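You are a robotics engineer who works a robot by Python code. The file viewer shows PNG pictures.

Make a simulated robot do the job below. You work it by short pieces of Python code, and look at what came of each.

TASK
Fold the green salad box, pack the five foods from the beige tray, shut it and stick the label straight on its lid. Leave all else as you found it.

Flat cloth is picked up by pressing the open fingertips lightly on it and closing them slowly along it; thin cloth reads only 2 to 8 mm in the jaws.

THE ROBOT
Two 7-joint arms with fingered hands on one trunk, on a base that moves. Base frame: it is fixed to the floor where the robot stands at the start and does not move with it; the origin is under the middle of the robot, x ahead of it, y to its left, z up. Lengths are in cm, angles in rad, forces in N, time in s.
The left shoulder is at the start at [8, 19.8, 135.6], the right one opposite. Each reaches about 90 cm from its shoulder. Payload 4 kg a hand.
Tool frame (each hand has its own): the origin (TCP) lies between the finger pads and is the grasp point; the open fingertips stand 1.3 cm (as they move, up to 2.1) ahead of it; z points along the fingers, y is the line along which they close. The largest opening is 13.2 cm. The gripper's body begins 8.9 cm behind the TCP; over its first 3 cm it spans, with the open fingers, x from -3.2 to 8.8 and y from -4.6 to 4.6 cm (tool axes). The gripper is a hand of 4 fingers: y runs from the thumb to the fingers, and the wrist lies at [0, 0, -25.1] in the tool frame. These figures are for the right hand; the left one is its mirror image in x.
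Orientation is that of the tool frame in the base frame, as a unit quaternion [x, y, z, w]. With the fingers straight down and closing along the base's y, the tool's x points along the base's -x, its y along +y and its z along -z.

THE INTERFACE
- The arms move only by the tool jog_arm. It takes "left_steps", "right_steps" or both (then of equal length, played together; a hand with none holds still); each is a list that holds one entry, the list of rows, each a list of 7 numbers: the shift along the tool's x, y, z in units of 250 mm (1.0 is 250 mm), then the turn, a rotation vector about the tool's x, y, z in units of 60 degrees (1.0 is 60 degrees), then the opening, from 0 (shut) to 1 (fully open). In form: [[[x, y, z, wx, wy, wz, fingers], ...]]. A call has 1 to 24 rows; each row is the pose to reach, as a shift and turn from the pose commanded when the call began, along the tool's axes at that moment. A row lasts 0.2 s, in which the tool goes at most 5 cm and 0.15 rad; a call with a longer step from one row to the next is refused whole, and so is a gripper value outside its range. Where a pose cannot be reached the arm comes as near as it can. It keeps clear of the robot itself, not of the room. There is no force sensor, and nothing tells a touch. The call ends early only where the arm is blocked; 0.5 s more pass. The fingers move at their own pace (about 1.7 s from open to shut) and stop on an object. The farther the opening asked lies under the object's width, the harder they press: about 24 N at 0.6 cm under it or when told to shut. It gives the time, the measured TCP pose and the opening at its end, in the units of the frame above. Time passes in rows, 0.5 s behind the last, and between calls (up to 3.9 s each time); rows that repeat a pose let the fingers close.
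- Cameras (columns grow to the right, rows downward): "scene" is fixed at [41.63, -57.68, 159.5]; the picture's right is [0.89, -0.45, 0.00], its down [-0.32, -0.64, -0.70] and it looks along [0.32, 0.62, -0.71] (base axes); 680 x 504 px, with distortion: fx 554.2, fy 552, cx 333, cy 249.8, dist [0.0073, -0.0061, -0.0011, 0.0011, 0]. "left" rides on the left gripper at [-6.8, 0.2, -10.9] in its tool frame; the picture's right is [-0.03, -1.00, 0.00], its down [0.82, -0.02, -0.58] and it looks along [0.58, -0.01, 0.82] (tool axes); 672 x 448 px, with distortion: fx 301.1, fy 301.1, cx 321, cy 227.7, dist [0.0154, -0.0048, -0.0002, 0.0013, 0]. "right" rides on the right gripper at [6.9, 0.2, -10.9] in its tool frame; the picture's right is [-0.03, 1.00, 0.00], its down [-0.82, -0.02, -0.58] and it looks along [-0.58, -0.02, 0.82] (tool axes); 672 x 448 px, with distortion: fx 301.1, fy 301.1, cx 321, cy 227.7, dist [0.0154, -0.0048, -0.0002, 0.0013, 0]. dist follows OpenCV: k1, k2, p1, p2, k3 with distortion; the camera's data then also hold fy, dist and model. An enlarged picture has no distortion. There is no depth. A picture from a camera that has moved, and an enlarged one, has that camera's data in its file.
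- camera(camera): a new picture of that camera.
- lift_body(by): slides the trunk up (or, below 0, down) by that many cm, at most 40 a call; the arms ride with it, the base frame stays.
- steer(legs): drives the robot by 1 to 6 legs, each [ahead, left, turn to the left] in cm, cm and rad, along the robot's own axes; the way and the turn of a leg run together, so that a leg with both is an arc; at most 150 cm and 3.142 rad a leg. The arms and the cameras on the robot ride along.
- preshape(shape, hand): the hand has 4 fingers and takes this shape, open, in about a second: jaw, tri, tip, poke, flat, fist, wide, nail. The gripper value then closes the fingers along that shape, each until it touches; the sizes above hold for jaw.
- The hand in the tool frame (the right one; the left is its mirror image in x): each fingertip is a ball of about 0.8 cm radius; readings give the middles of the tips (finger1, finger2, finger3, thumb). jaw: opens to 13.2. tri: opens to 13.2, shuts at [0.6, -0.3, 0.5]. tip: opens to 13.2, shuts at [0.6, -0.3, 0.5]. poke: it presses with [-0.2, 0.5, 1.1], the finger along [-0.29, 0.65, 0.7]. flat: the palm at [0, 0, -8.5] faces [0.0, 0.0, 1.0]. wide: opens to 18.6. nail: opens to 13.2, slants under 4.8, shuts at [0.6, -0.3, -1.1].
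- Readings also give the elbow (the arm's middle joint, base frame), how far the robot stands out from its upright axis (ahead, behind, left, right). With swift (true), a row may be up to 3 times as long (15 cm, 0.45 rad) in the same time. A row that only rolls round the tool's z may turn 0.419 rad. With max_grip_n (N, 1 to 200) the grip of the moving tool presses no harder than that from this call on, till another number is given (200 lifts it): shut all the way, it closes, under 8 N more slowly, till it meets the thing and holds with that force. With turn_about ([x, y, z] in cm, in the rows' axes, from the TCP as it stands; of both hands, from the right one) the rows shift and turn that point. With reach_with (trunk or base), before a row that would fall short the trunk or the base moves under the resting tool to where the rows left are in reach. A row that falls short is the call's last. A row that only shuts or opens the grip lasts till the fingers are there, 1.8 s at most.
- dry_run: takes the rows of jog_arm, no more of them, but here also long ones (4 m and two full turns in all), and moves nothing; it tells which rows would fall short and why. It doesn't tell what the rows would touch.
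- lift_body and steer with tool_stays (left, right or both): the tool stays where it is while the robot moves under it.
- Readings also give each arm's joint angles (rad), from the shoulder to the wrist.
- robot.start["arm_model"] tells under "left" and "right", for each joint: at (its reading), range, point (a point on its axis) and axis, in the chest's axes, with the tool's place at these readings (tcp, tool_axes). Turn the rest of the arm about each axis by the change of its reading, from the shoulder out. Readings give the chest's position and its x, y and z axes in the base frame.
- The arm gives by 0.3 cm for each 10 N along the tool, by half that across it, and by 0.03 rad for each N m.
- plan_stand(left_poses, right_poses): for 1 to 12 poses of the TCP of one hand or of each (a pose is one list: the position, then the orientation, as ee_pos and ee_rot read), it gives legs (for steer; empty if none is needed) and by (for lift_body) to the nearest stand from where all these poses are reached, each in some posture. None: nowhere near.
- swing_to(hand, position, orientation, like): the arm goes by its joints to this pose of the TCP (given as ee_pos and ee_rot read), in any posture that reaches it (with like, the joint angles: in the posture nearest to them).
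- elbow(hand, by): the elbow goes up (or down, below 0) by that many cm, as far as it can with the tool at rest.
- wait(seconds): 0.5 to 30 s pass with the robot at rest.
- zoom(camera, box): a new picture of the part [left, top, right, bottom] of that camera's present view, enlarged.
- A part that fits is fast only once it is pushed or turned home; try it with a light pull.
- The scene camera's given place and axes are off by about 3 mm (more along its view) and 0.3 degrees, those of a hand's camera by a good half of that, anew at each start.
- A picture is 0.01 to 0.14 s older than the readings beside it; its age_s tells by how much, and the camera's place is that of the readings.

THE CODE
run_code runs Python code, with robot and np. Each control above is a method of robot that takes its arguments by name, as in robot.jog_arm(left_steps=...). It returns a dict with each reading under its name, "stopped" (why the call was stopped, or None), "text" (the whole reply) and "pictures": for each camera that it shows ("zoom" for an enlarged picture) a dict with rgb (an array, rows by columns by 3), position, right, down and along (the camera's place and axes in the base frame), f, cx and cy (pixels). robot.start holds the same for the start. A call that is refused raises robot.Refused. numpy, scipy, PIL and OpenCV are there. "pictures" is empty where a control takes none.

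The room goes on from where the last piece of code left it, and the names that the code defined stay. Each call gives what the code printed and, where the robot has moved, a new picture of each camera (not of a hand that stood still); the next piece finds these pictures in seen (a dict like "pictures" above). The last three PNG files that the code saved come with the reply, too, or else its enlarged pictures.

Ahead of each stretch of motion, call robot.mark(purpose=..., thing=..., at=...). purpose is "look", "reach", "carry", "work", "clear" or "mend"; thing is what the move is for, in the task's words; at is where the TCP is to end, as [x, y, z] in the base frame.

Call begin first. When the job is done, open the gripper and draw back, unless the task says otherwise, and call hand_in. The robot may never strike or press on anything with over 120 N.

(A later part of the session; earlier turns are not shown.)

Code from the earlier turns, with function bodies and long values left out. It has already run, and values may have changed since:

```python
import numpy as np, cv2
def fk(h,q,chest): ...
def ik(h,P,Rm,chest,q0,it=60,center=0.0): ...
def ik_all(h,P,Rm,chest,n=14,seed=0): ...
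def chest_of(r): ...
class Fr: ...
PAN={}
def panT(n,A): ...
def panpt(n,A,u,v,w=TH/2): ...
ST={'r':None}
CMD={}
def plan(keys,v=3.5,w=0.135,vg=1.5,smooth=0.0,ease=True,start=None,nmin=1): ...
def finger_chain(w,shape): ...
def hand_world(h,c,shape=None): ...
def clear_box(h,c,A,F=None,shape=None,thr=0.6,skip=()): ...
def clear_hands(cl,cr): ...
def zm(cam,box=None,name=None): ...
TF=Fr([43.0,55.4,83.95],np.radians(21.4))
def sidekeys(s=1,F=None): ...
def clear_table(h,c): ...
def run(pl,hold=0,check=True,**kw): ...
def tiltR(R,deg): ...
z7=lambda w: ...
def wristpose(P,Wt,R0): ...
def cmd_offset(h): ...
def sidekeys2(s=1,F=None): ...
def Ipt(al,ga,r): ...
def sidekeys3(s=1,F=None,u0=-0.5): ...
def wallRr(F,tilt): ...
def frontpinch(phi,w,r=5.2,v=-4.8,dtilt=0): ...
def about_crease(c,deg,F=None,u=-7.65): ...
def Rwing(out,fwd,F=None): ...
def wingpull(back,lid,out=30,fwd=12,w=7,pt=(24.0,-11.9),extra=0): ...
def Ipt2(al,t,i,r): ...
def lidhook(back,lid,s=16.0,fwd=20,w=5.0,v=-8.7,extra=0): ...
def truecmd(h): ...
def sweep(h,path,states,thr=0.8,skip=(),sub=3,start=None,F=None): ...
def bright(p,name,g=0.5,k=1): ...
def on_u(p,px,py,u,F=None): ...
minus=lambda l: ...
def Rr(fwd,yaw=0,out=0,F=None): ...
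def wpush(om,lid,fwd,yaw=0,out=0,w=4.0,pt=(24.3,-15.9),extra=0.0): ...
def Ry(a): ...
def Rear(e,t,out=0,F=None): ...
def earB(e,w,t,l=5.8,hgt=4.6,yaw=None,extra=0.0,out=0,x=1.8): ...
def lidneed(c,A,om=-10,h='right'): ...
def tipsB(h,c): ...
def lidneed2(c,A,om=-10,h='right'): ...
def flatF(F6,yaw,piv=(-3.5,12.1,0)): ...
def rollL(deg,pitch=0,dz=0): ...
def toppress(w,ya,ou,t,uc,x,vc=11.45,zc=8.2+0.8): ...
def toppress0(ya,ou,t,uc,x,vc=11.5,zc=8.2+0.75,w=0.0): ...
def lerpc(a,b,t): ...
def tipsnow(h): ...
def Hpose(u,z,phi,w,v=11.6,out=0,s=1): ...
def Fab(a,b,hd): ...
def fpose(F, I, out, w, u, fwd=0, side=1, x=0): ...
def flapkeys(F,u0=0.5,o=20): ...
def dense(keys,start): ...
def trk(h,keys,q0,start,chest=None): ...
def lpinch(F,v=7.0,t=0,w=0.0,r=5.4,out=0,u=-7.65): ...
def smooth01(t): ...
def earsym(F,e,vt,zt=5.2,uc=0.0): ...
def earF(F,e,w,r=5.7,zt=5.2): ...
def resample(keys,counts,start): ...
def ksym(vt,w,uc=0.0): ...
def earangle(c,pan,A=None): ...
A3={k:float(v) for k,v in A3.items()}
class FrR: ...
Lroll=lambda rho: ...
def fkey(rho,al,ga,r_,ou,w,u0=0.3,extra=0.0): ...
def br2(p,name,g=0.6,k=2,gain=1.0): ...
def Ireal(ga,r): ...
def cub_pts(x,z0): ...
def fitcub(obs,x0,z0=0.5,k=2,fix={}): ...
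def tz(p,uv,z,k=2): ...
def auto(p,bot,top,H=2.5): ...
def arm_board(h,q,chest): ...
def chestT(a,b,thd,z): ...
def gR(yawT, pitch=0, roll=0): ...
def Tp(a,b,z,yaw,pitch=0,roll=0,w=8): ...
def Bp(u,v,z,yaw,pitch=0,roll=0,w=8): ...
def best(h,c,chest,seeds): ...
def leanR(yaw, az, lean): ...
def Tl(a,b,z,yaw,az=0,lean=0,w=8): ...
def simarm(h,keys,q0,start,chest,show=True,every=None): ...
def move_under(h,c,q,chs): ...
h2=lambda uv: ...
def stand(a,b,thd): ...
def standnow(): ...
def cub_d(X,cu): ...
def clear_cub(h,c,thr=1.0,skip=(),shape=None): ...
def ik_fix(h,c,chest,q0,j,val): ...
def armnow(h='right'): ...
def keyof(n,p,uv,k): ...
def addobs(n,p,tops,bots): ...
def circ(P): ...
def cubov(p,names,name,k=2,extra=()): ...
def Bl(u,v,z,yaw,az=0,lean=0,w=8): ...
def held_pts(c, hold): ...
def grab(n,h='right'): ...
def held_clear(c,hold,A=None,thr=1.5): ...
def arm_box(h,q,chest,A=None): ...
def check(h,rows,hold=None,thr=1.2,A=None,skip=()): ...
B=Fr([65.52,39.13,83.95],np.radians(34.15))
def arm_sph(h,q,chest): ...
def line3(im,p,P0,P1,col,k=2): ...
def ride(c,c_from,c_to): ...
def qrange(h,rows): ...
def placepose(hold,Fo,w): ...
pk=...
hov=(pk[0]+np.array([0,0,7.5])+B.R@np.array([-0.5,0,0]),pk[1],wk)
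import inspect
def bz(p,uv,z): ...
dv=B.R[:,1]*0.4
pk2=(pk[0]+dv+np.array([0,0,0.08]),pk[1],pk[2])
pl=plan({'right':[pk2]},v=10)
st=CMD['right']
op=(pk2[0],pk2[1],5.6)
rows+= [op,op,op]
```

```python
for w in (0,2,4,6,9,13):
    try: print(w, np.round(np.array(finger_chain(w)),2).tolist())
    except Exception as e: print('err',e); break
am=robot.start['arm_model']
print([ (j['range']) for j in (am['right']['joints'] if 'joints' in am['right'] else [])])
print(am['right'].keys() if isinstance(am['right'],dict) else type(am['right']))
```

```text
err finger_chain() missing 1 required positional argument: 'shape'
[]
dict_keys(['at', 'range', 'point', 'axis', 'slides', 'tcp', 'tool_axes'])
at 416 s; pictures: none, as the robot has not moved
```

```python
for w in (0,2,4,6,9,13):
    o=finger_chain(w,'jaw')
    print(w, o if not isinstance(o,(list,tuple)) else [np.round(np.array(x,dtype=object).astype(float),2).tolist() if not isinstance(x,tuple) else x for x in o])
hw=hand_world('right',(np.zeros(3),np.eye(3),3.0))
print(type(hw), len(hw))
for x in hw: print(x)
print(am['right']['range'])
print(panT('wingR',A3)); print(panpt('wingR',A3,25,-17.6), panpt('lid',A3,30.05,0), panpt('lid',A3,15.1,0),panpt('tuck',A3,36.9,0))
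print(clear_box('right',CMD['right'],A3,thr=3))
```

```text
0 [[2.5, -9.6], [4.19, -4.26], [2.43, -1.13], [0.8, 0.5]]
2 [[2.5, -9.6], [4.86, -4.52], [3.18, -1.34], [1.8, 0.5]]
4 [[2.5, -9.6], [5.38, -4.8], [3.9, -1.52], [2.8, 0.5]]
6 [[2.5, -9.6], [5.78, -5.06], [4.6, -1.65], [3.8, 0.5]]
9 [[2.5, -9.6], [6.14, -5.34], [5.63, -1.78], [5.3, 0.5]]
13 [[2.5, -9.6], [6.03, -5.25], [6.97, -1.78], [7.3, 0.5]]
<class 'tuple'> 3
[[  1.8    2.5   -9.6 ]
 [  1.8    3.16  -8.37]
 [  1.8    3.82  -7.13]
 [  1.8    4.48  -5.9 ]
 [  1.8    5.14  -4.66]
 [  1.8    5.14  -4.66]
 [  1.8    4.61  -3.59]
 [  1.8    4.08  -2.51]
 [  1.8    3.54  -1.43]
 [  1.8    3.54  -1.43]
 [  1.8    2.92  -0.47]
 [  1.8    2.3    0.5 ]
 [  1.8   -2.5   -9.6 ]
 [  1.8   -3.16  -8.37]
 [  1.8   -3.82  -7.13]
 [  1.8   -4.48  -5.9 ]
 [  1.8   -5.14  -4.66]
 [  1.8   -5.14  -4.66]
 [  1.8   -4.61  -3.59]
 [  1.8   -4.08  -2.51]
 [  1.8   -3.54  -1.43]
 [  1.8   -3.54  -1.43]
 [  1.8   -2.92  -0.47]
 [  1.8   -2.3    0.5 ]
 [ -1.8    2.5   -9.6 ]
 [ -1.8    3.16  -8.37]
 [ -1.8    3.82  -7.13]
 [ -1.8    4.48  -5.9 ]
 [ -1.8    5.14  -4.66]
 [ -1.8    5.14  -4.66]
 [ -1.8    4.61  -3.59]
 [ -1.8    4.08  -2.51]
 [ -1.8    3.54  -1.43]
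 [ -1.8    3.54  -1.43]
 [ -1.8    2.92  -0.47]
 [ -1.8    2.3    0.5 ]
 [ -1.8   -2.5   -9.6 ]
 [ -1.8   -3.16  -8.37]
 [ -1.8   -3.82  -7.13]
 [ -1.8   -4.48  -5.9 ]
 [ -1.8   -5.14  -4.66]
 [ -1.8   -5.14  -4.66]
 [ -1.8   -4.61  -3.59]
 [ -1.8   -4.08  -2.51]
 [ -1.8   -3.54  -1.43]
 [ -1.8   -3.54  -1.43]
 [ -1.8   -2.92  -0.47]
 [ -1.8   -2.3    0.5 ]
 [ -1.4   -2.5  -11.  ]
 [ -1.4    0.   -11.  ]
 [ -1.4    2.5  -11.  ]
 [  1.4   -2.5  -11.  ]
 [  1.4    0.   -11.  ]
 [  1.4    2.5  -11.  ]
 [ -1.4   -2.5  -14.  ]
 [ -1.4    0.   -14.  ]
 [ -1.4    2.5  -14.  ]
 [  1.4   -2.5  -14.  ]
 [  1.4    0.   -14.  ]
 [  1.4    2.5  -14.  ]
 [  5.2   -0.9  -10.6 ]
 [  5.2    1.1  -10.6 ]
 [  5.2    0.   -12.5 ]
 [  7.3   -0.9  -10.6 ]
 [  7.3    1.1  -10.6 ]
 [  7.3    0.   -12.5 ]
 [  0.     0.   -17.  ]
 [  0.     0.   -21.  ]
 [  0.     0.   -25.1 ]]
[1.2  1.19 1.17 1.16 1.15 1.1  1.05 1.   0.95 0.95 0.88 0.8  1.2  1.19 1.17 1.16 1.15 1.1  1.05 1.   0.95 0.95 0.88 0.8  1.2  1.19 1.17 1.16 1.15 1.1  1.05
 1.   0.95 0.95 0.88 0.8  1.2  1.19 1.17 1.16 1.15 1.1  1.05 1.   0.95 0.95 0.88 0.8  2.2  2.2  2.2  2.2  2.2  2.2  2.2  2.2  2.2  2.2  2.2  2.2  1.9  1.9
 1.9  1.9  1.9  1.9  4.6  5.2  6.5 ]
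['prox+', 'prox+', 'prox+', 'prox+', 'prox+', 'mid+', 'mid+', 'mid+', 'mid+', 'dist+', 'dist+', 'tip+', 'prox-', 'prox-', 'prox-', 'prox-', 'prox-', 'mid-', 'mid-', 'mid-', 'mid-', 'dist-', 'dist-', 'tip-', 'prox+', 'prox+', 'prox+', 'prox+', 'prox+', 'mid+', 'mid+', 'mid+', 'mid+', 'dist+', 'dist+', 'tip+', 'prox-', 'prox-', 'prox-', 'prox-', 'prox-', 'mid-', 'mid-', 'mid-', 'mid-', 'dist-', 'dist-', 'tip-', 'palm', 'palm', 'palm', 'palm', 'palm', 'palm', 'palm', 'palm', 'palm', 'palm', 'palm', 'palm', 'cam', 'cam', 'cam', 'cam', 'cam', 'cam', 'wrist', 'wrist', 'wrist']
[[-1.8675, 1.8675], [-1.15192, 2.16421], [-0.45379, 1.65806], [0.03491, 2.56563], [-2.86234, 2.86234], [-2.86234, 2.86234], [-3.00197, 3.00197]]
(array([[ 0.18,  0.  , -0.98],
       [ 0.  ,  1.  ,  0.  ],
       [ 0.98,  0.  ,  0.18]]), array([ 5.69,  0.  , -7.3 ]))
[ 10.15 -17.6   17.3 ] [11.08  0.   22.26] [8.33 0.   7.57] [12.35  0.   29.  ]
{'base': (2.58, 'tip-'), 'tuck': (1.86, 'wrist')}
at 416 s; pictures: none, as the robot has not moved
```

```python
pl0=zm('left',None,'l1.png')
pc=zm('scene',[130,0,330,120],'left_area.png')
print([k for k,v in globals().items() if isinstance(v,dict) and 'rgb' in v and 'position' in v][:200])
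```

```text
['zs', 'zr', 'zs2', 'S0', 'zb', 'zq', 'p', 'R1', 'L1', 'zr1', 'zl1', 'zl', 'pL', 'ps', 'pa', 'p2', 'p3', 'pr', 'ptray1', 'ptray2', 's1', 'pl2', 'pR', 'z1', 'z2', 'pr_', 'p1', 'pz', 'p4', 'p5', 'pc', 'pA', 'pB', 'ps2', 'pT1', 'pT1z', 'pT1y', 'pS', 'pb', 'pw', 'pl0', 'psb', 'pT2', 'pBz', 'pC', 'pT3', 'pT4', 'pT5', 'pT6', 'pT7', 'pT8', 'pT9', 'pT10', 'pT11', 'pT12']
at 416 s; pictures: l1.png, left_area.png
```

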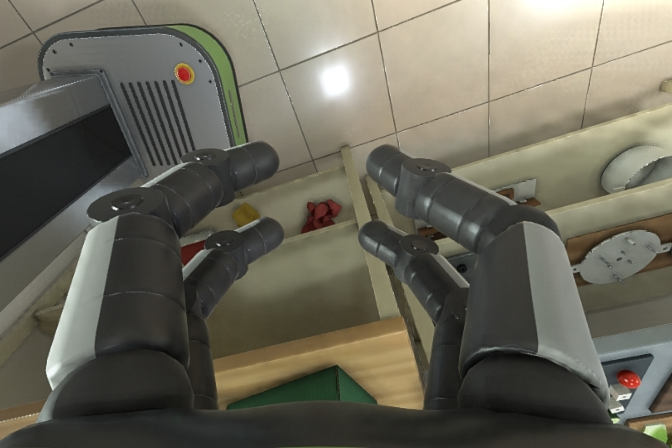

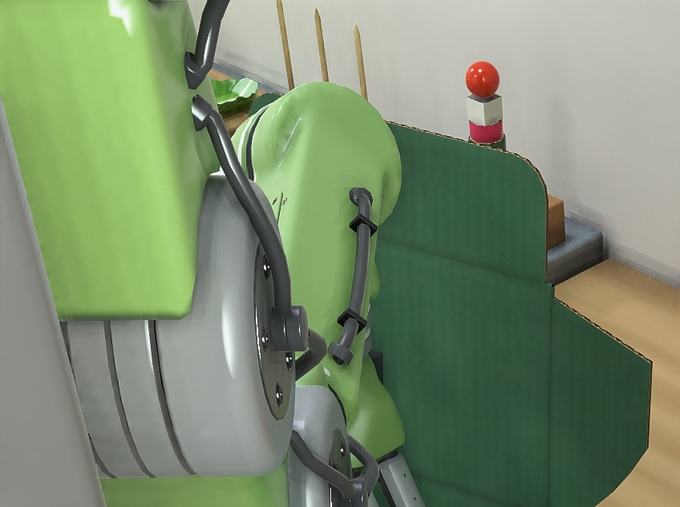

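```python
from PIL import Image
def up2(p,name,box=None,k=2):
    im=Image.fromarray(np.asarray(p['rgb']).astype('uint8'))
    if box: im=im.crop(box)
    im=im.resize((im.width*k,im.height*k),Image.LANCZOS); im.save(name)
up2(robot.start['pictures']['scene'],'st.png',(0,0,340,220),4)
ims=[]
for k in ['L1','zl1','zl','pL','pl2','pA','pB','pC','p1','p3','p4','p5']:
    v=globals()[k]; print(k,np.round(TF.inv(np.array(v['position'])),1),np.round(v['along'],2),round(v['f']))
    ims.append(Image.fromarray(np.asarray(v['rgb']).astype('uint8')).resize((336,224)))
M=Image.new('RGB',(336*4,224*3))
for i,im in enumerate(ims): M.paste(im,((i%4)*336,(i//4)*224))
M.save('mont.png')
```

```text
L1 [ 0.8 -0.9 20.7] [-0.46 -0.36 -0.81] 301
zl1 [ 0.8 -0.9 20.7] [-0.46 -0.36 -0.81] 633
zl [ -3.  -25.2  15.9] [ 0.6   0.38 -0.7 ] 904
pL [ 50.  -98.9  21.7] [ 0.02  0.57 -0.82] 1042
pl2 [-44.1  -3.   24.2] [ 0.57  0.12 -0.81] 522
pA [ 34.2 -84.8  23.5] [ 0.38  0.13 -0.92] 676
pB [  3.8 -11.3  16.4] [ 0.34 -0.47 -0.82] 301
pC [ 34.2 -84.8  23.5] [ 0.38  0.13 -0.92] 848
p1 [ 18.7 -46.9  16.8] [-0.29  0.5  -0.81] 780
p3 [  9.5 -45.7  16.8] [-0.39  0.43 -0.82] 1127
p4 [ -1.3 -27.5  12.5] [ 0.45  0.58 -0.67] 1697
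p5 [  9.8 -45.8  16.8] [-0.39  0.43 -0.81] 4226
at 416 s; pictures: st.png, mont.png
```

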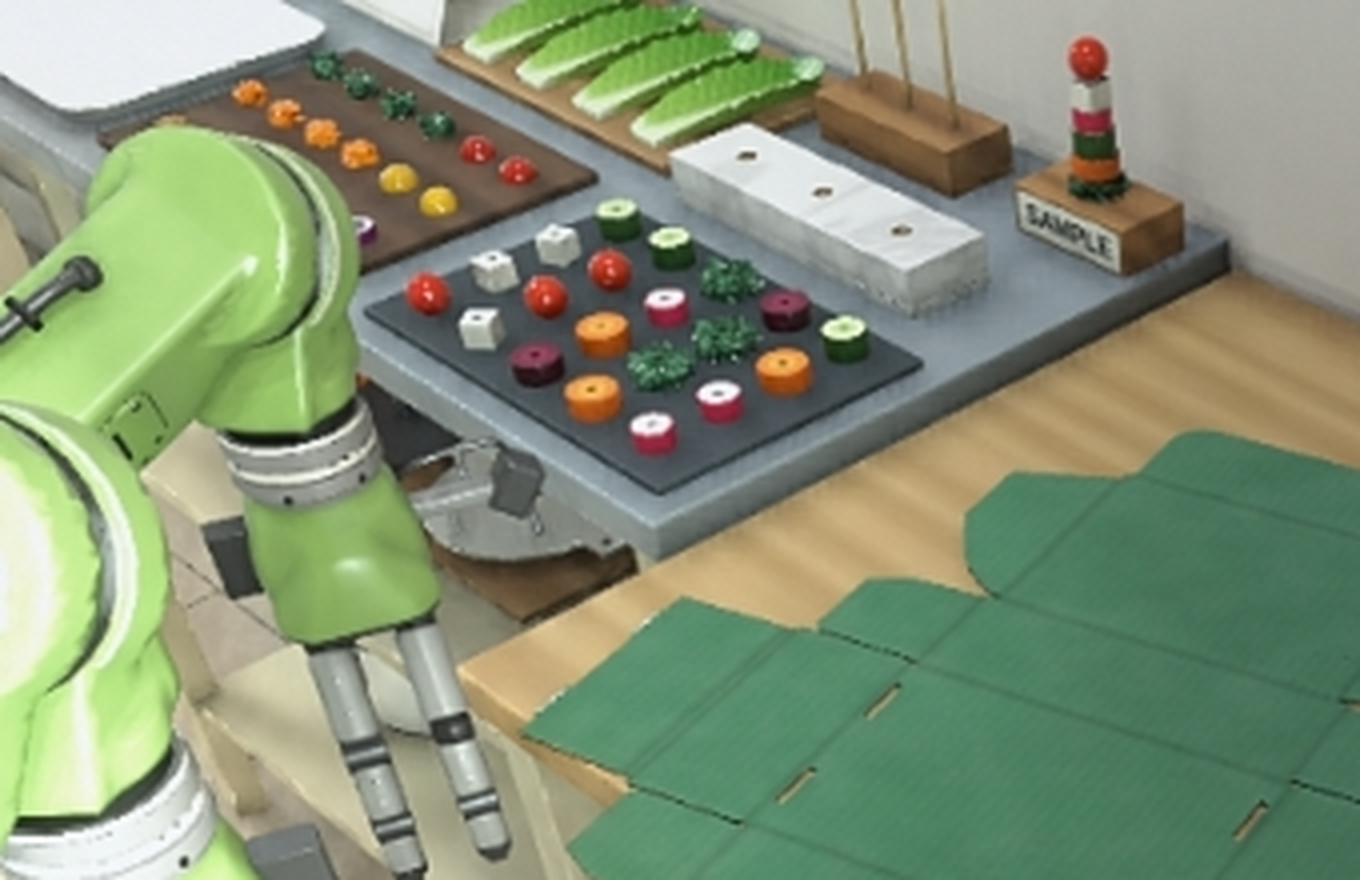

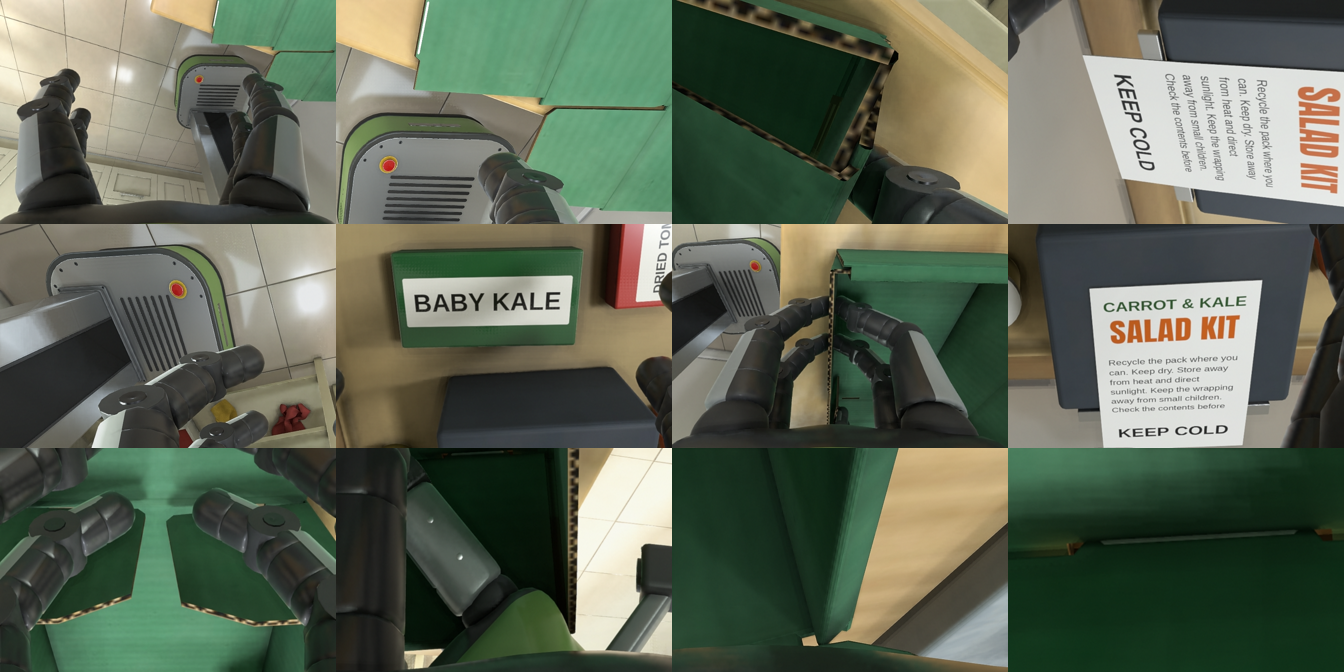

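```python
d2r=np.pi/180
BF=Fr([B.o[0],B.o[1],84.15],B.th)   # box frame with real table height
def lidst(al,back=84.8,wl=0,wr=0,tuck=0):
    A=dict(A3); A['back']=back; A['lid']=180-al-back; A['wingL']=wl; A['wingR']=wr; A['tuck']=tuck; return A
def lidfr(A):
    H=panpt('lid',A,15.1,0); s=panpt('lid',A,16.1,0)-H; d=panpt('lid',A,15.1,0,1.15)-H
    return H,s,d
def wingpose(h,al,th,psi,w,mode,back=84.8,sc=9.6,r=4.2,F=None,gap=0.0):
    """front pair on the wing. mode 'edge': back of finger on the wing's outer edge; 'face': ball on face at r"""
    F=F or BF; sg=-1 if h=='right' else 1
    H,s,d=lidfr(lidst(al,back)); o=np.array([0,sg,0.])     # o outward, d forward
    z=-o*np.cos(psi*d2r)-d*np.sin(psi*d2r); yf=d*np.cos(psi*d2r)-o*np.sin(psi*d2r)   # yf: toward front pair
    e=o*np.cos(th*d2r)+d*np.sin(th*d2r); n=o*np.sin(th*d2r)-d*np.cos(th*d2r)      # n: outer normal
    base=H+s*sc+o*11.0
    ch=np.array(finger_chain(w,'jaw'))
    if mode=='edge':
        a=ch[3]-ch[1]; a/=np.linalg.norm(a); nb=np.array([a[1],-a[0]])
        pc=ch[2]+0.95*nb
        P=base+e*6.6+n*0.15-yf*pc[0]-z*pc[1]+(-z*nb[1]-yf*nb[0])*gap
    else:
        P=base+e*r+n*(0.95+gap)-yf*ch[3][0]-z*ch[3][1]
    x=s if h=='right' else -s
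    Rm=np.column_stack([x,np.cross(z,x),z])
    return (F.p(*P) if False else F.o+F.R@P, F.R@Rm, w)
def showp(h,c,A,thr=0.8,skip=()):
    print(h[0],np.round(BF.inv(c[0]),2),'w',round(c[2],2),'wrist',np.round(BF.inv(c[0]-25.1*c[1][:,2]),1),clear_box(h,c,A,BF,thr=thr,skip=skip))
print(BF.o,BF.R,B.o)
for th,psi,mode in [(0,32,'edge'),(20,32,'edge'),(40,32,'edge'),(58,32,'edge'),(65,30,'face'),(80,22,'face'),(95,12,'face'),(105,2,'face'),(112,-7,'face')]:
    w=4.5 if th<110 else 3.6
    c=wingpose('right',100.6,th,psi,w,mode)
    print(th,end=' '); showp('right',c,lidst(100.6,wr=th))
for al,psi in [(80,-12),(60,-17),(42,-22)]:
    c=wingpose('right',al,105,psi,3.9,'face',back=90,sc=9.8)
    print(al,end=' '); showp('right',c,lidst(al,90,wr=105))
```

```text
[65.52 39.13 84.15] [[ 0.83 -0.56  0.  ]
 [ 0.56  0.83  0.  ]
 [ 0.    0.    1.  ]] [65.52 39.13 83.95]
0 r [ 14.97 -19.23  16.09] w 4.5 wrist [  1.9 -40.5  18.5] {'wingR': (-0.06, 'mid-')}
20 r [ 12.74 -18.89  16.51] w 4.5 wrist [ -0.3 -40.2  19. ] {'wingR': (-0.03, 'mid-')}
40 r [ 10.76 -17.79  16.88] w 4.5 wrist [ -2.3 -39.1  19.3] {'wingR': (-0.01, 'mid-')}
58 r [  9.39 -16.26  17.14] w 4.5 wrist [ -3.7 -37.5  19.6] {'wingR': (-0.0, 'mid-')}
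65 r [  9.09 -15.59  17.19] w 4.5 wrist [ -3.2 -37.3  19.5] {'wingR': (0.0, 'tip-')}
80 r [  8.78 -14.27  17.25] w 4.5 wrist [ -0.5 -37.5  19. ] {'wingR': (0.0, 'tip-')}
95 r [  8.73 -12.7   17.26] w 4.5 wrist [  3.6 -37.3  18.2] {'wingR': (-0.0, 'tip-')}
105 r [  8.84 -11.44  17.24] w 4.5 wrist [  8.  -36.5  17.4] {'wingR': (-0.0, 'tip-')}
112 r [  8.51 -10.49  17.3 ] w 3.6 wrist [ 11.5 -35.4  16.7] {'lid': (-0.04, 'tip+'), 'wingR': (0.0, 'tip-')}
80 r [  4.46 -10.75  16.99] w 3.9 wrist [  9.6 -35.3  17.9] {'lid': (0.13, 'tip+'), 'wingR': (-0.0, 'tip-')}
60 r [  1.43 -10.5   15.32] w 3.9 wrist [  7.8 -34.5  19. ] {'lid': (0.01, 'tip+'), 'wingR': (-0.0, 'tip-')}
42 r [ -0.68 -10.26  12.99] w 3.9 wrist [  5.6 -33.5  20. ] {'lid': (-0.15, 'tip+'), 'wingR': (-0.0, 'tip-')}
at 416 s; pictures: none, as the robot has not moved
```

```python
def tuckpose(al,ph,r,w,pitch,v0=2.0,back=90,F=None,gap=0.0,side=0.0):
    F=F or BF
    H,s,d=lidfr(lidst(al,back)); C=H+s*14.95
    t=s*np.cos(ph*d2r)+d*np.sin(ph*d2r); n=s*np.sin(ph*d2r)-d*np.cos(ph*d2r)
    ball=C+t*r+n*(0.95+gap)+np.array([0,v0,0])
    z=np.array([np.cos(pitch*d2r),0,-np.sin(pitch*d2r)]); x=np.array([0,1.,0]); y=np.cross(z,x)
    z,x=z*np.cos(side*d2r)+x*np.sin(side*d2r), x*np.cos(side*d2r)-z*np.sin(side*d2r)
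    P=ball+y*(w/2+0.8)-z*0.5
    return (F.o+F.R@P,F.R@np.column_stack([x,y,z]),w)
def stoppose(u=8.7,v=5.5,zz=6.3,tilt=38,yaw=12,w=0.3,F=None):
    F=F or BF
    z=np.array([-np.sin(yaw*d2r)*np.cos(tilt*d2r),-np.cos(yaw*d2r)*np.cos(tilt*d2r),-np.sin(tilt*d2r)])
    x=np.array([np.cos(yaw*d2r),-np.sin(yaw*d2r),0])     # left hand: camera at -x (front)
    P=np.array([u,v,zz])+x*1.8-z*0.5
    return (F.o+F.R@P,F.R@np.column_stack([x,np.cross(z,x),z]),w)
wk=[(100.6,0,32,4.5,'edge',84.8),(100.6,30,32,4.5,'edge',84.8),(100.6,58,32,4.5,'edge',84.8),(100.6,80,22,4.5,'face',84.8),(100.6,95,12,4.5,'face',84.8),(100.6,112,-7,3.6,'face',84.8),(80,105,-12,3.8,'face',88),(60,105,-17,3.9,'face',90),(42,105,-22,4.05,'face',90)]
WL={h:[wingpose(h,al,th,ps,w,m,back=bk) for al,th,ps,w,m,bk in wk] for h in ('left','right')}
TK=[tuckpose(42,0,4.6,6,95,gap=3,side=20),tuckpose(42,0,4.6,6,95),tuckpose(42,50,4.4,6,90),tuckpose(34,95,4.2,6,72),tuckpose(24,108,4.2,6,62),tuckpose(18,100,4.2,6,58)]
SP=stoppose()
for c,(al,ph) in zip(TK,[(42,0),(42,0),(42,50),(34,95),(24,108),(18,100)]): showp('right',c,lidst(al,90,90,90,ph),thr=2.5); print('   hands',clear_hands(WL['left'][-1],c),clear_hands(SP,c))
showp('left',SP,lidst(42,90,90,90,50),thr=1.5)
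qR=np.array(ST['r']['right_joint angles']); qL=np.array(ST['r']['left_joint angles'])
def tryst(a,b,th,zc,show=True):
    ch=chestT(a,b,th,zc); out={}
    for h,poses in (('left',WL['left']+[SP]),('right',WL['right']+TK)):
        sols=ik_all(h,poses[0][0],poses[0][1],ch)
        print(h,'nsol',len(sols))
        for s_ in sols[:4]:
            q=np.array(s_[0] if isinstance(s_,tuple) else s_); qs=[];es=[]
            for c in poses:
                q,e,er=ik(h,c[0],c[1],ch,q); qs.append(q); es.append(e+10*er)
            qs=np.array(qs); print('  q0',np.round(qs[0],2),'min',np.round(qs.min(0),2),'max',np.round(qs.max(0),2),'err',round(max(es),2))
for zc in (143,128):
    print(zc); tryst(-29.5,-33.4,12.75,zc)
```

```text
r [-0.41  1.83 23.75] w 6 wrist [ 1.6 -6.8 47.3] {}
   hands (7.6, 'mid+', 'tip+') (10.6, 'prox+', 'tip+')
r [-2.41  2.   21.55] w 6 wrist [-0.2  2.  46.6] {'tuck': (0.0, 'tip-')}
   hands (5.4, 'dist+', 'tip+') (9.5, 'prox+', 'tip+')
r [-4.15  2.   18.43] w 6 wrist [-4.1  2.  43.5] {'lid': (1.38, 'tip+'), 'tuck': (0.0, 'tip-')}
   hands (3.7, 'tip+', 'tip+') (9.1, 'prox+', 'tip+')
r [-4.15  2.   14.4 ] w 6 wrist [-11.9   2.   38.3] {'lid': (0.77, 'tip+'), 'tuck': (0.0, 'tip-')}
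   hands (3.3, 'tip+', 'dist+') (8.1, 'prox+', 'tip+')
r [-4.27  2.   11.83] w 6 wrist [-16.1   2.   34. ] {'front': (1.3, 'tip-'), 'lid': (0.75, 'tip+'), 'tuck': (0.0, 'tip-')}
   hands (3.2, 'tip+', 'mid+') (8.1, 'prox+', 'tip+')
r [-5.14  2.   10.63] w 6 wrist [-18.4   2.   31.9] {'front': (-0.27, 'tip-'), 'lid': (0.57, 'tip+'), 'tuck': (0.0, 'tip-')}
   hands (3.6, 'tip+', 'mid+') (8.9, 'mid+', 'tip+')
l [10.54  5.51  6.61] w 0.3 wrist [14.7 24.9 22.1] {'back': (-0.02, 'tip+'), 'lid': (0.1, 'dist+'), 'earBL': (1.09, 'prox-'), 'sideL': (1.0, 'prox-'), 'inL': (1.45, 'mid-')}
143
left nsol 2
  q0 [ 0.48  0.24  0.38  0.65  2.05 -1.78  0.42] min [ 0.1  -0.1  -0.3   0.19  1.46 -2.77 -1.44] max [ 0.5   1.02  0.57  0.91  2.41 -1.78  0.59] err 2.45
  q0 [ 0.48  0.2   0.56  0.44 -2.19  1.78  2.39] min [ 0.1  -0.18 -0.45  0.42 -2.86  1.78  0.44] max [ 0.5   1.06  0.82  1.08 -2.19  2.52  2.48] err 5.02
right nsol 2
  q0 [ 0.48  0.24  0.39  0.65  2.05 -1.78  0.42] min [-0.85 -0.5  -0.3   0.19  0.11 -2.77 -0.03] max [ 0.5   1.02  1.37  1.62  2.41 -1.72  1.68] err 2.4
  q0 [ 0.48  0.2   0.57  0.44 -2.19  1.77  2.39] min [ 0.22 -0.18 -0.21  0.42 -2.82  1.77  1.07] max [ 0.5   0.77  0.83  1.08 -2.19  2.52  2.49] err 29.34
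128
left nsol 1
  q0 [ 0.48 -0.01  0.78  0.95  2.04 -1.84  0.89] min [ 0.1  -0.29 -0.02  0.53  1.98 -2.66 -0.54] max [ 0.5   0.61  0.9   1.6   2.69 -1.84  1.26] err 4.62
right nsol 1
  q0 [ 0.48 -0.01  0.78  0.95  2.04 -1.84  0.89] min [-0.93 -0.29 -0.02  0.53  0.17 -2.86  0.53] max [ 0.5   0.33  0.91  2.27  2.69 -1.84  1.83] err 24.44
at 416 s; pictures: none, as the robot has not moved
```

```python
def seq(h,poses,ch,q,n=4):
    qs=[];es=[];prev=None
    for c in poses:
        sub=[c] if prev is None else [lerpc(prev,c,t) for t in np.linspace(0,1,n+1)[1:]]
        em=0
        for c2 in sub:
            q,e,er=ik(h,c2[0],c2[1],ch,q); em=max(em,e+10*er)
        qs.append(q); es.append(em); prev=c
    return np.array(qs),np.array(es)
def standbox(dist,lat=0,dth=0):
    p=TF.inv(BF.o+BF.R@np.array([-dist,lat,0])); return (p[0],p[1],12.75+dth)
for dist in (43,46):
  for zc in (143,137,131,125):
    a,b,th=standbox(dist); ch=chestT(a,b,th,zc)
    print('dist',dist,'z',zc,np.round([a,b],1))
    for h,poses in (('left',WL['left']+[SP]),('right',WL['right']+TK)):
        qs,es=seq(h,poses,ch,np.array([0.48,0.1,0.6,0.9,2.04,-1.8,0.7]))
        print('  ',h[0],np.round(es,1),'J6',np.round(qs[:,5],2))
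```

```text
dist 43 z 143 [-26.9 -32.9]
   l [0.  0.  0.  0.  0.  0.1 0.  0.  0.  0. ] J6 [-1.83 -1.86 -1.84 -2.03 -2.21 -2.54 -2.85 -2.85 -2.81 -2.06]
   r [0.  0.  0.  0.  0.  0.1 0.  0.  0.  0.  0.  0.  0.  0.  0. ] J6 [-1.82 -1.86 -1.84 -2.03 -2.21 -2.54 -2.85 -2.86 -2.82 -2.7  -2.84 -2.71 -2.23 -1.92 -1.81]
dist 43 z 137 [-26.9 -32.9]
   l [0. 0. 0. 0. 0. 0. 0. 0. 0. 0.] J6 [-1.85 -1.89 -1.87 -2.05 -2.24 -2.68 -2.84 -2.84 -2.82 -2.25]
   r [0.  0.  0.  0.  0.  0.  0.  0.  0.  0.  1.  0.4 0.  0.  0. ] J6 [-1.85 -1.88 -1.86 -2.05 -2.23 -2.67 -2.83 -2.85 -2.82 -2.7  -2.85 -2.79 -2.42 -2.12 -2.  ]
dist 43 z 131 [-26.9 -32.9]
   l [0.  0.  0.  0.  0.  0.  0.9 1.5 1.4 0. ] J6 [-1.87 -1.91 -1.89 -2.07 -2.25 -2.71 -2.85 -2.85 -2.84 -2.38]
   r [0.  0.  0.  0.  0.  0.  1.  2.5 3.6 3.4 6.3 5.6 1.9 0.  0. ] J6 [-1.87 -1.91 -1.88 -2.06 -2.25 -2.7  -2.86 -2.86 -2.86 -2.8  -2.8  -2.8  -2.68 -2.4  -2.27]
dist 43 z 125 [-26.9 -32.9]
   l [0.  0.  0.  0.  0.  0.  1.3 2.8 3.8 9.8] J6 [-1.9  -1.93 -1.91 -2.08 -2.25 -2.7  -2.83 -2.83 -2.83 -2.69]
   r [ 0.   0.   0.   0.   0.   0.   1.3  2.8  3.8 14.6 16.8 16.6 11.3  5.   0. ] J6 [-1.89 -1.93 -1.91 -2.07 -2.25 -2.69 -2.82 -2.82 -2.82 -2.82 -2.82 -2.82 -2.82 -2.76 -2.64]
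dist 46 z 143 [-29.8 -33.5]
   l [0.  0.  0.  0.  0.  1.6 1.3 0.  0.  0. ] J6 [-1.78 -1.81 -1.79 -1.98 -2.16 -2.44 -2.63 -2.81 -2.77 -1.86]
   r [0.  0.  0.  0.  0.  1.5 1.3 0.  0.  0.  0.  0.  0.  0.  0. ] J6 [-1.78 -1.81 -1.79 -1.97 -2.16 -2.44 -2.62 -2.8  -2.77 -2.8  -2.85 -2.72 -2.23 -1.9  -1.78]
dist 46 z 137 [-29.8 -33.5]
   l [0. 0. 0. 0. 0. 0. 0. 0. 0. 0.] J6 [-1.8  -1.83 -1.81 -2.   -2.19 -2.61 -2.86 -2.85 -2.84 -2.19]
   r [0. 0. 0. 0. 0. 0. 0. 0. 0. 0. 0. 0. 0. 0. 0.] J6 [-1.8  -1.83 -1.81 -2.   -2.19 -2.6  -2.85 -2.84 -2.83 -2.64 -2.82 -2.71 -2.32 -2.03 -1.91]
dist 46 z 131 [-29.8 -33.5]
   l [0.  0.  0.  0.  0.  0.  0.  0.5 0.3 0. ] J6 [-1.83 -1.86 -1.84 -2.02 -2.2  -2.66 -2.86 -2.86 -2.85 -2.36]
   r [0.  0.  0.  0.  0.  0.  0.  0.4 0.3 3.3 6.2 5.5 1.8 0.  0. ] J6 [-1.82 -1.85 -1.83 -2.01 -2.2  -2.65 -2.86 -2.86 -2.85 -2.67 -2.67 -2.67 -2.5  -2.23 -2.11]
dist 46 z 125 [-29.8 -33.5]
   l [ 0.   0.   0.   0.   0.   0.   1.   2.4  3.7 10.7] J6 [-1.85 -1.88 -1.86 -2.03 -2.21 -2.65 -2.81 -2.81 -2.81 -2.62]
   r [ 0.   0.   0.   0.   0.   0.   1.   2.4  3.7  8.6 12.6 12.   8.4  0.   0. ] J6 [-1.85 -1.88 -1.86 -2.03 -2.2  -2.65 -2.8  -2.8  -2.8  -2.8  -2.8  -2.8  -2.79 -2.58 -2.46]
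at 416 s; pictures: none, as the robot has not moved
```

```python
from scipy.spatial.transform import Rotation as Rot
def wingpose2(h,al,th,psi,w,mode,tilt=0,**kw):
    c=wingpose(h,al,th,psi,w,mode,**kw)
    sx=1 if h=='right' else -1          # upper pair at x=+1.8*sx
    piv=c[0]+c[1]@np.array([1.8*sx,0,0.5])
    Rm=c[1]@Rot.from_rotvec([0,-sx*tilt*d2r,0]).as_matrix()
    return (piv-Rm@np.array([1.8*sx,0,0.5]),Rm,w)
wk=[(100.6,0,32,4.5,'edge',84.8,0),(100.6,30,32,4.5,'edge',84.8,0),(100.6,58,32,4.5,'edge',84.8,0),(100.6,80,22,4.5,'face',84.8,3),(100.6,95,12,4.5,'face',84.8,6),(100.6,114,-5,3.5,'face',84.8,10),(80,112,-7,3.6,'face',88,14),(60,110,-10,3.7,'face',90,16),(42,108,-14,3.8,'face',90,16)]
WL={h:[wingpose2(h,al,th,ps,w,m,tilt=tl,back=bk) for al,th,ps,w,m,bk,tl in wk] for h in ('left','right')}
for c,k in zip(WL['right'],wk): showp('right',c,lidst(k[0],k[5],k[1],k[1]),thr=1.2)
TK=[tuckpose(42,0,4.6,6,80,gap=3,side=20),tuckpose(42,0,4.6,6,80),tuckpose(42,50,4.4,6,78),tuckpose(34,95,4.2,6,70),tuckpose(24,108,4.2,6,62),tuckpose(18,100,4.2,6,58)]
for c,(al,ph) in zip(TK,[(42,0),(42,0),(42,50),(34,95),(24,108),(18,100)]): showp('right',c,lidst(al,90,90,90,ph),thr=2.5); print('   hands',clear_hands(WL['left'][-1],c),clear_hands(SP,c))
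for dist in (44,46):
  for zc in (143,139,135):
    a,b,th=standbox(dist); ch=chestT(a,b,th,zc)
    print('dist',dist,'z',zc,np.round([a,b],1))
    for h,poses in (('left',WL['left']+[SP]),('right',WL['right']+TK)):
        qs,es=seq(h,poses,ch,np.array([0.48,0.1,0.6,0.9,2.04,-1.8,0.7]))
        print('  ',h[0],np.round(es,1),'J6',np.round(qs[:,5],2),'J4',np.round(qs[:,3].min(),2))
```

```text
r [ 14.97 -19.23  16.09] w 4.5 wrist [  1.9 -40.5  18.5] {'wingR': (-0.06, 'mid-')}
r [ 11.7  -18.42  16.7 ] w 4.5 wrist [ -1.4 -39.7  19.2] {'wingR': (-0.01, 'mid-')}
r [  9.39 -16.26  17.14] w 4.5 wrist [ -3.7 -37.5  19.6] {'wingR': (-0.0, 'mid-')}
r [  8.75 -14.36  17.28] w 4.5 wrist [ -0.2 -37.6  20.3] {'wingR': (0.0, 'tip-')}
r [  8.7  -12.88  17.33] w 4.5 wrist [  4.1 -37.3  20.9] {'wingR': (-0.0, 'tip-')}
r [  8.53 -10.74  17.41] w 3.5 wrist [ 11.4 -35.4  21.3] {'lid': (-0.09, 'tip+'), 'wingR': (-0.0, 'tip-')}
r [  4.68 -10.9   16.95] w 3.6 wrist [  6.5 -35.1  23.4] {'lid': (-0.04, 'tip+'), 'wingR': (0.0, 'tip-')}
r [  1.45 -10.96  15.35] w 3.7 wrist [  1.6 -34.7  23.4] {'lid': (-0.0, 'tip+'), 'wingR': (0.0, 'tip-')}
r [ -0.6 -10.9  13.1] w 3.8 wrist [ -1.8 -34.3  22.1] {'lid': (0.0, 'tip+'), 'sideR': (1.13, 'dist-'), 'topR': (1.11, 'tip-'), 'inR': (1.11, 'tip-'), 'wingR': (-0.0, 'tip-')}
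r [-0.57  1.83 24.74] w 6 wrist [-4.7 -6.8 48. ] {}
   hands (9.2, 'dist+', 'tip-') (12.4, 'prox+', 'tip+')
r [-2.59  2.   22.54] w 6 wrist [-6.9  2.  47.3] {'tuck': (0.0, 'tip-')}
   hands (7.1, 'dist+', 'tip+') (11.0, 'prox+', 'tip+')
r [-4.34  2.   19.21] w 6 wrist [-9.6  2.  43.8] {'lid': (2.44, 'tip+'), 'tuck': (0.0, 'tip-')}
   hands (5.0, 'tip+', 'tip+') (10.1, 'prox+', 'tip+')
r [-4.21  2.   14.52] w 6 wrist [-12.8   2.   38.1] {'lid': (0.93, 'tip+'), 'tuck': (0.0, 'tip-')}
   hands (3.9, 'tip+', 'dist+') (8.2, 'prox+', 'tip+')
r [-4.27  2.   11.83] w 6 wrist [-16.1   2.   34. ] {'front': (1.3, 'tip-'), 'lid': (0.75, 'tip+'), 'tuck': (0.0, 'tip-')}
   hands (3.8, 'tip+', 'mid+') (8.1, 'prox+', 'tip+')
r [-5.14  2.   10.63] w 6 wrist [-18.4   2.   31.9] {'front': (-0.27, 'tip-'), 'lid': (0.57, 'tip+'), 'tuck': (0.0, 'tip-')}
   hands (4.1, 'tip+', 'mid+') (8.9, 'mid+', 'tip+')
dist 44 z 143 [-27.9 -33.1]
   l [0. 0. 0. 0. 0. 0. 0. 0. 0. 0.] J6 [-1.81 -1.85 -1.82 -2.01 -2.2  -2.48 -2.51 -2.47 -2.39 -2.  ] J4 0.42
   r [0. 0. 0. 0. 0. 0. 0. 0. 0. 0. 0. 0. 0. 0. 0.] J6 [-1.81 -1.84 -1.82 -2.01 -2.19 -2.47 -2.51 -2.46 -2.39 -2.42 -2.62 -2.48 -2.13 -1.87 -1.76] J4 0.43
dist 44 z 139 [-27.9 -33.1]
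   l [0. 0. 0. 0. 0. 0. 0. 0. 0. 0.] J6 [-1.83 -1.86 -1.84 -2.04 -2.23 -2.57 -2.6  -2.55 -2.48 -2.18] J4 0.54
   r [0. 0. 0. 0. 0. 0. 0. 0. 0. 0. 0. 0. 0. 0. 0.] J6 [-1.82 -1.86 -1.83 -2.03 -2.23 -2.57 -2.59 -2.55 -2.47 -2.58 -2.79 -2.67 -2.34 -2.06 -1.93] J4 0.54
dist 44 z 135 [-27.9 -33.1]
   l [0. 0. 0. 0. 0. 0. 0. 0. 0. 0.] J6 [-1.84 -1.88 -1.85 -2.06 -2.26 -2.64 -2.67 -2.63 -2.56 -2.33] J4 0.61
   r [0. 0. 0. 0. 0. 0. 0. 0. 0. 0. 0. 0. 0. 0. 0.] J6 [-1.84 -1.87 -1.85 -2.05 -2.26 -2.63 -2.67 -2.62 -2.55 -2.73 -2.84 -2.75 -2.47 -2.19 -2.07] J4 0.62
dist 46 z 143 [-29.8 -33.5]
   l [0. 0. 0. 0. 0. 0. 0. 0. 0. 0.] J6 [-1.78 -1.81 -1.79 -1.98 -2.16 -2.4  -2.46 -2.41 -2.34 -1.85] J4 0.31
   r [0. 0. 0. 0. 0. 0. 0. 0. 0. 0. 0. 0. 0. 0. 0.] J6 [-1.78 -1.81 -1.79 -1.98 -2.16 -2.4  -2.45 -2.41 -2.34 -2.38 -2.56 -2.43 -2.09 -1.83 -1.72] J4 0.31
dist 46 z 139 [-29.8 -33.5]
   l [0. 0. 0. 0. 0. 0. 0. 0. 0. 0.] J6 [-1.79 -1.83 -1.8  -2.   -2.2  -2.52 -2.55 -2.51 -2.43 -2.1 ] J4 0.45
   r [0. 0. 0. 0. 0. 0. 0. 0. 0. 0. 0. 0. 0. 0. 0.] J6 [-1.79 -1.82 -1.8  -2.   -2.19 -2.51 -2.54 -2.5  -2.43 -2.56 -2.76 -2.65 -2.31 -2.03 -1.91] J4 0.45
dist 46 z 135 [-29.8 -33.5]
   l [0. 0. 0. 0. 0. 0. 0. 0. 0. 0.] J6 [-1.81 -1.84 -1.82 -2.02 -2.23 -2.59 -2.62 -2.58 -2.51 -2.26] J4 0.54
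   r [0. 0. 0. 0. 0. 0. 0. 0. 0. 0. 0. 0. 0. 0. 0.] J6 [-1.81 -1.84 -1.82 -2.02 -2.22 -2.58 -2.62 -2.58 -2.51 -2.71 -2.82 -2.73 -2.44 -2.16 -2.04] J4 0.54
at 416 s; pictures: none, as the robot has not moved
```

```python
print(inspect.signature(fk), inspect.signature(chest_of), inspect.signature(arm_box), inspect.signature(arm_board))
STD=standbox(43.8); chN=chestT(*STD,143.3); ch0=chest_of(ST['r'])
print(STD, standnow())
# ride poses, given in the box frame as they will be at the new stand
def ridepose(h,u=-3,v=25,zz=23,psi=38,tilt=10,w=4.5):
    c=wingpose2(h,100.6,0,psi,w,'edge',tilt=tilt)
    sg=-1 if h=='right' else 1
    return (BF.o+BF.R@np.array([u,sg*v,zz]),c[1],w)
RN={h:ridepose(h) for h in ('left','right')}
R0={h:ride(RN[h],chN,ch0) for h in RN}
for h in R0: print(h,'table now',np.round(TF.inv(R0[h][0]),1),'wrist',np.round(TF.inv(R0[h][0]-25.1*R0[h][1][:,2]),1),'box',np.round(BF.inv(R0[h][0]),1))
qT,e,er=ik('right',R0['right'][0],R0['right'][1],ch0,np.array([0.48,0.1,0.6,0.9,2.04,-1.8,0.7])); print(np.round(qT,2),e,er)
c0=CMD['right']
up1=(c0[0]+BF.R@np.array([-0.5,0,7.0]),c0[1],5.6)
out=(BF.o+BF.R@np.array([-12,2,19.]),c0[1],4.5)
qs,es=seq('right',[c0,up1,out],ch0,np.array(ST['r']['right_joint angles']),6); print(np.round(qs,2),es)
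o=fk('right',qs[-1],ch0); print(type(o),len(o))
```

```text
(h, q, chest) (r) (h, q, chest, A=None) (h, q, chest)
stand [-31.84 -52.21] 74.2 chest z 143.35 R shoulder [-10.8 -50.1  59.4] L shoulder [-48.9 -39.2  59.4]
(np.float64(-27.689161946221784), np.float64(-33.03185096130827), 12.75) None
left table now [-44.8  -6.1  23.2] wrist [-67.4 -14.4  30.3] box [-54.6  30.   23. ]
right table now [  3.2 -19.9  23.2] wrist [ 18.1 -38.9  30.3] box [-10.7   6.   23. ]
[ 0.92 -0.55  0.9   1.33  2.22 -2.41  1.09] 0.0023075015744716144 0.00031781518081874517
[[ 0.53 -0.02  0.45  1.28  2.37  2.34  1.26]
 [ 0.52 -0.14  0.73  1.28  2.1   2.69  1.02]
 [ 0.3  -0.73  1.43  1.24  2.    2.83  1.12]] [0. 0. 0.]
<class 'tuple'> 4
at 416 s; pictures: none, as the robot has not moved
```

```python
def mkwk(psi0=40,t0=8):
    return [(100.6,0,psi0,4.5,'edge',84.8,t0),(100.6,30,psi0,4.5,'edge',84.8,t0),(100.6,62,psi0,4.5,'edge',84.8,t0),(100.6,82,28,4.5,'face',84.8,t0+4),(100.6,97,14,4.5,'face',84.8,t0+8),(100.6,114,-3,3.5,'face',84.8,20),(80,112,-6,3.6,'face',88,20),(60,110,-10,3.7,'face',90,20),(42,108,-14,3.8,'face',90,18)]
for psi0,t0 in ((40,8),(46,10)):
  wk=mkwk(psi0,t0)
  WL={h:[wingpose2(h,al,th,ps,w,m,tilt=tl,back=bk,sc=9.2) for al,th,ps,w,m,bk,tl in wk] for h in ('left','right')}
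  for dist,lat,dth in ((44,0,0),(44,5,0),(44,8,-10),(43,5,-6)):
    a,b,th=standbox(dist,lat,dth); ch=chestT(a,b,th,143.3)
    print('psi0',psi0,'stand',np.round([a,b,th],1))
    for h,poses in (('left',WL['left']+[SP]),('right',WL['right']+TK)):
        qs,es=seq(h,poses,ch,np.array([0.48,0.1,0.6,0.9,2.04,-1.8,0.7]))
        print('  ',h[0],'err',np.round(es.max(),1),'J6',np.round(qs[:,5].min(),2),'J4',np.round(qs[:,3].min(),2),'J2',np.round(qs[:,1].min(),2), [np.round(arm_board(h,q,ch),1) if not isinstance(arm_board(h,q,ch),tuple) else arm_board(h,q,ch) for q in qs[:9]] if h=='right' else '')
```

```text
psi0 40 stand [-27.9 -33.1  12.8]
   l err 0.0 J6 -2.44 J4 0.56 J2 -0.33 
   r err 0.0 J6 -2.58 J4 0.56 J2 -0.51 [(0.0, 'wr'), (0.2, 'wr'), (2.9, 'wr'), (2.4, 'wr'), (4.3, 'wr'), (9.1, 'fore'), (6.9, 'wr'), (5.0, 'wr'), (4.5, 'wr')]
psi0 40 stand [-29.  -28.2  12.8]
   l err 0.0 J6 -2.3 J4 0.63 J2 -0.4 
   r err 0.0 J6 -2.65 J4 0.46 J2 -0.56 [(0.0, 'wr'), (0.2, 'wr'), (2.9, 'wr'), (2.4, 'wr'), (4.3, 'wr'), (10.0, 'fore'), (6.9, 'wr'), (5.0, 'wr'), (4.5, 'wr')]
psi0 40 stand [-29.6 -25.3   2.8]
   l err 0.0 J6 -2.31 J4 0.77 J2 -0.52 
   r err 0.2 J6 -2.86 J4 0.33 J2 -0.31 [(0.0, 'wr'), (0.2, 'wr'), (2.9, 'wr'), (2.4, 'wr'), (4.3, 'wr'), (10.2, 'fore'), (6.9, 'wr'), (5.0, 'wr'), (4.5, 'wr')]
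psi0 40 stand [-28.  -28.    6.8]
   l err 0.0 J6 -2.38 J4 0.73 J2 -0.49 
   r err 0.0 J6 -2.62 J4 0.43 J2 -0.53 [(0.0, 'wr'), (0.2, 'wr'), (2.9, 'wr'), (2.4, 'wr'), (4.3, 'wr'), (9.8, 'fore'), (6.9, 'wr'), (5.0, 'wr'), (4.5, 'wr')]
psi0 46 stand [-27.9 -33.1  12.8]
   l err 0.0 J6 -2.44 J4 0.54 J2 -0.43 
   r err 0.0 J6 -2.57 J4 0.55 J2 -0.52 [(0.9, 'wr'), (1.9, 'wr'), (5.1, 'wr'), (2.5, 'wr'), (4.7, 'wr'), (9.1, 'fore'), (6.9, 'wr'), (5.0, 'wr'), (4.5, 'wr')]
psi0 46 stand [-29.  -28.2  12.8]
   l err 0.0 J6 -2.3 J4 0.62 J2 -0.5 
   r err 0.0 J6 -2.63 J4 0.45 J2 -0.57 [(0.9, 'wr'), (1.9, 'wr'), (5.1, 'wr'), (2.5, 'wr'), (4.7, 'wr'), (10.0, 'fore'), (6.9, 'wr'), (5.0, 'wr'), (4.5, 'wr')]
psi0 46 stand [-29.6 -25.3   2.8]
   l err 0.0 J6 -2.31 J4 0.76 J2 -0.62 
   r err 0.2 J6 -2.86 J4 0.33 J2 -0.31 [(0.9, 'wr'), (1.9, 'wr'), (5.1, 'wr'), (2.5, 'wr'), (4.7, 'wr'), (10.2, 'fore'), (6.9, 'wr'), (5.0, 'wr'), (4.5, 'wr')]
psi0 46 stand [-28.  -28.    6.8]
   l err 0.0 J6 -2.38 J4 0.72 J2 -0.58 
   r err 0.0 J6 -2.61 J4 0.42 J2 -0.54 [(0.9, 'wr'), (1.9, 'wr'), (5.1, 'wr'), (2.5, 'wr'), (4.7, 'wr'), (9.8, 'fore'), (6.9, 'wr'), (5.0, 'wr'), (4.5, 'wr')]
at 416 s; pictures: none, as the robot has not moved
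```

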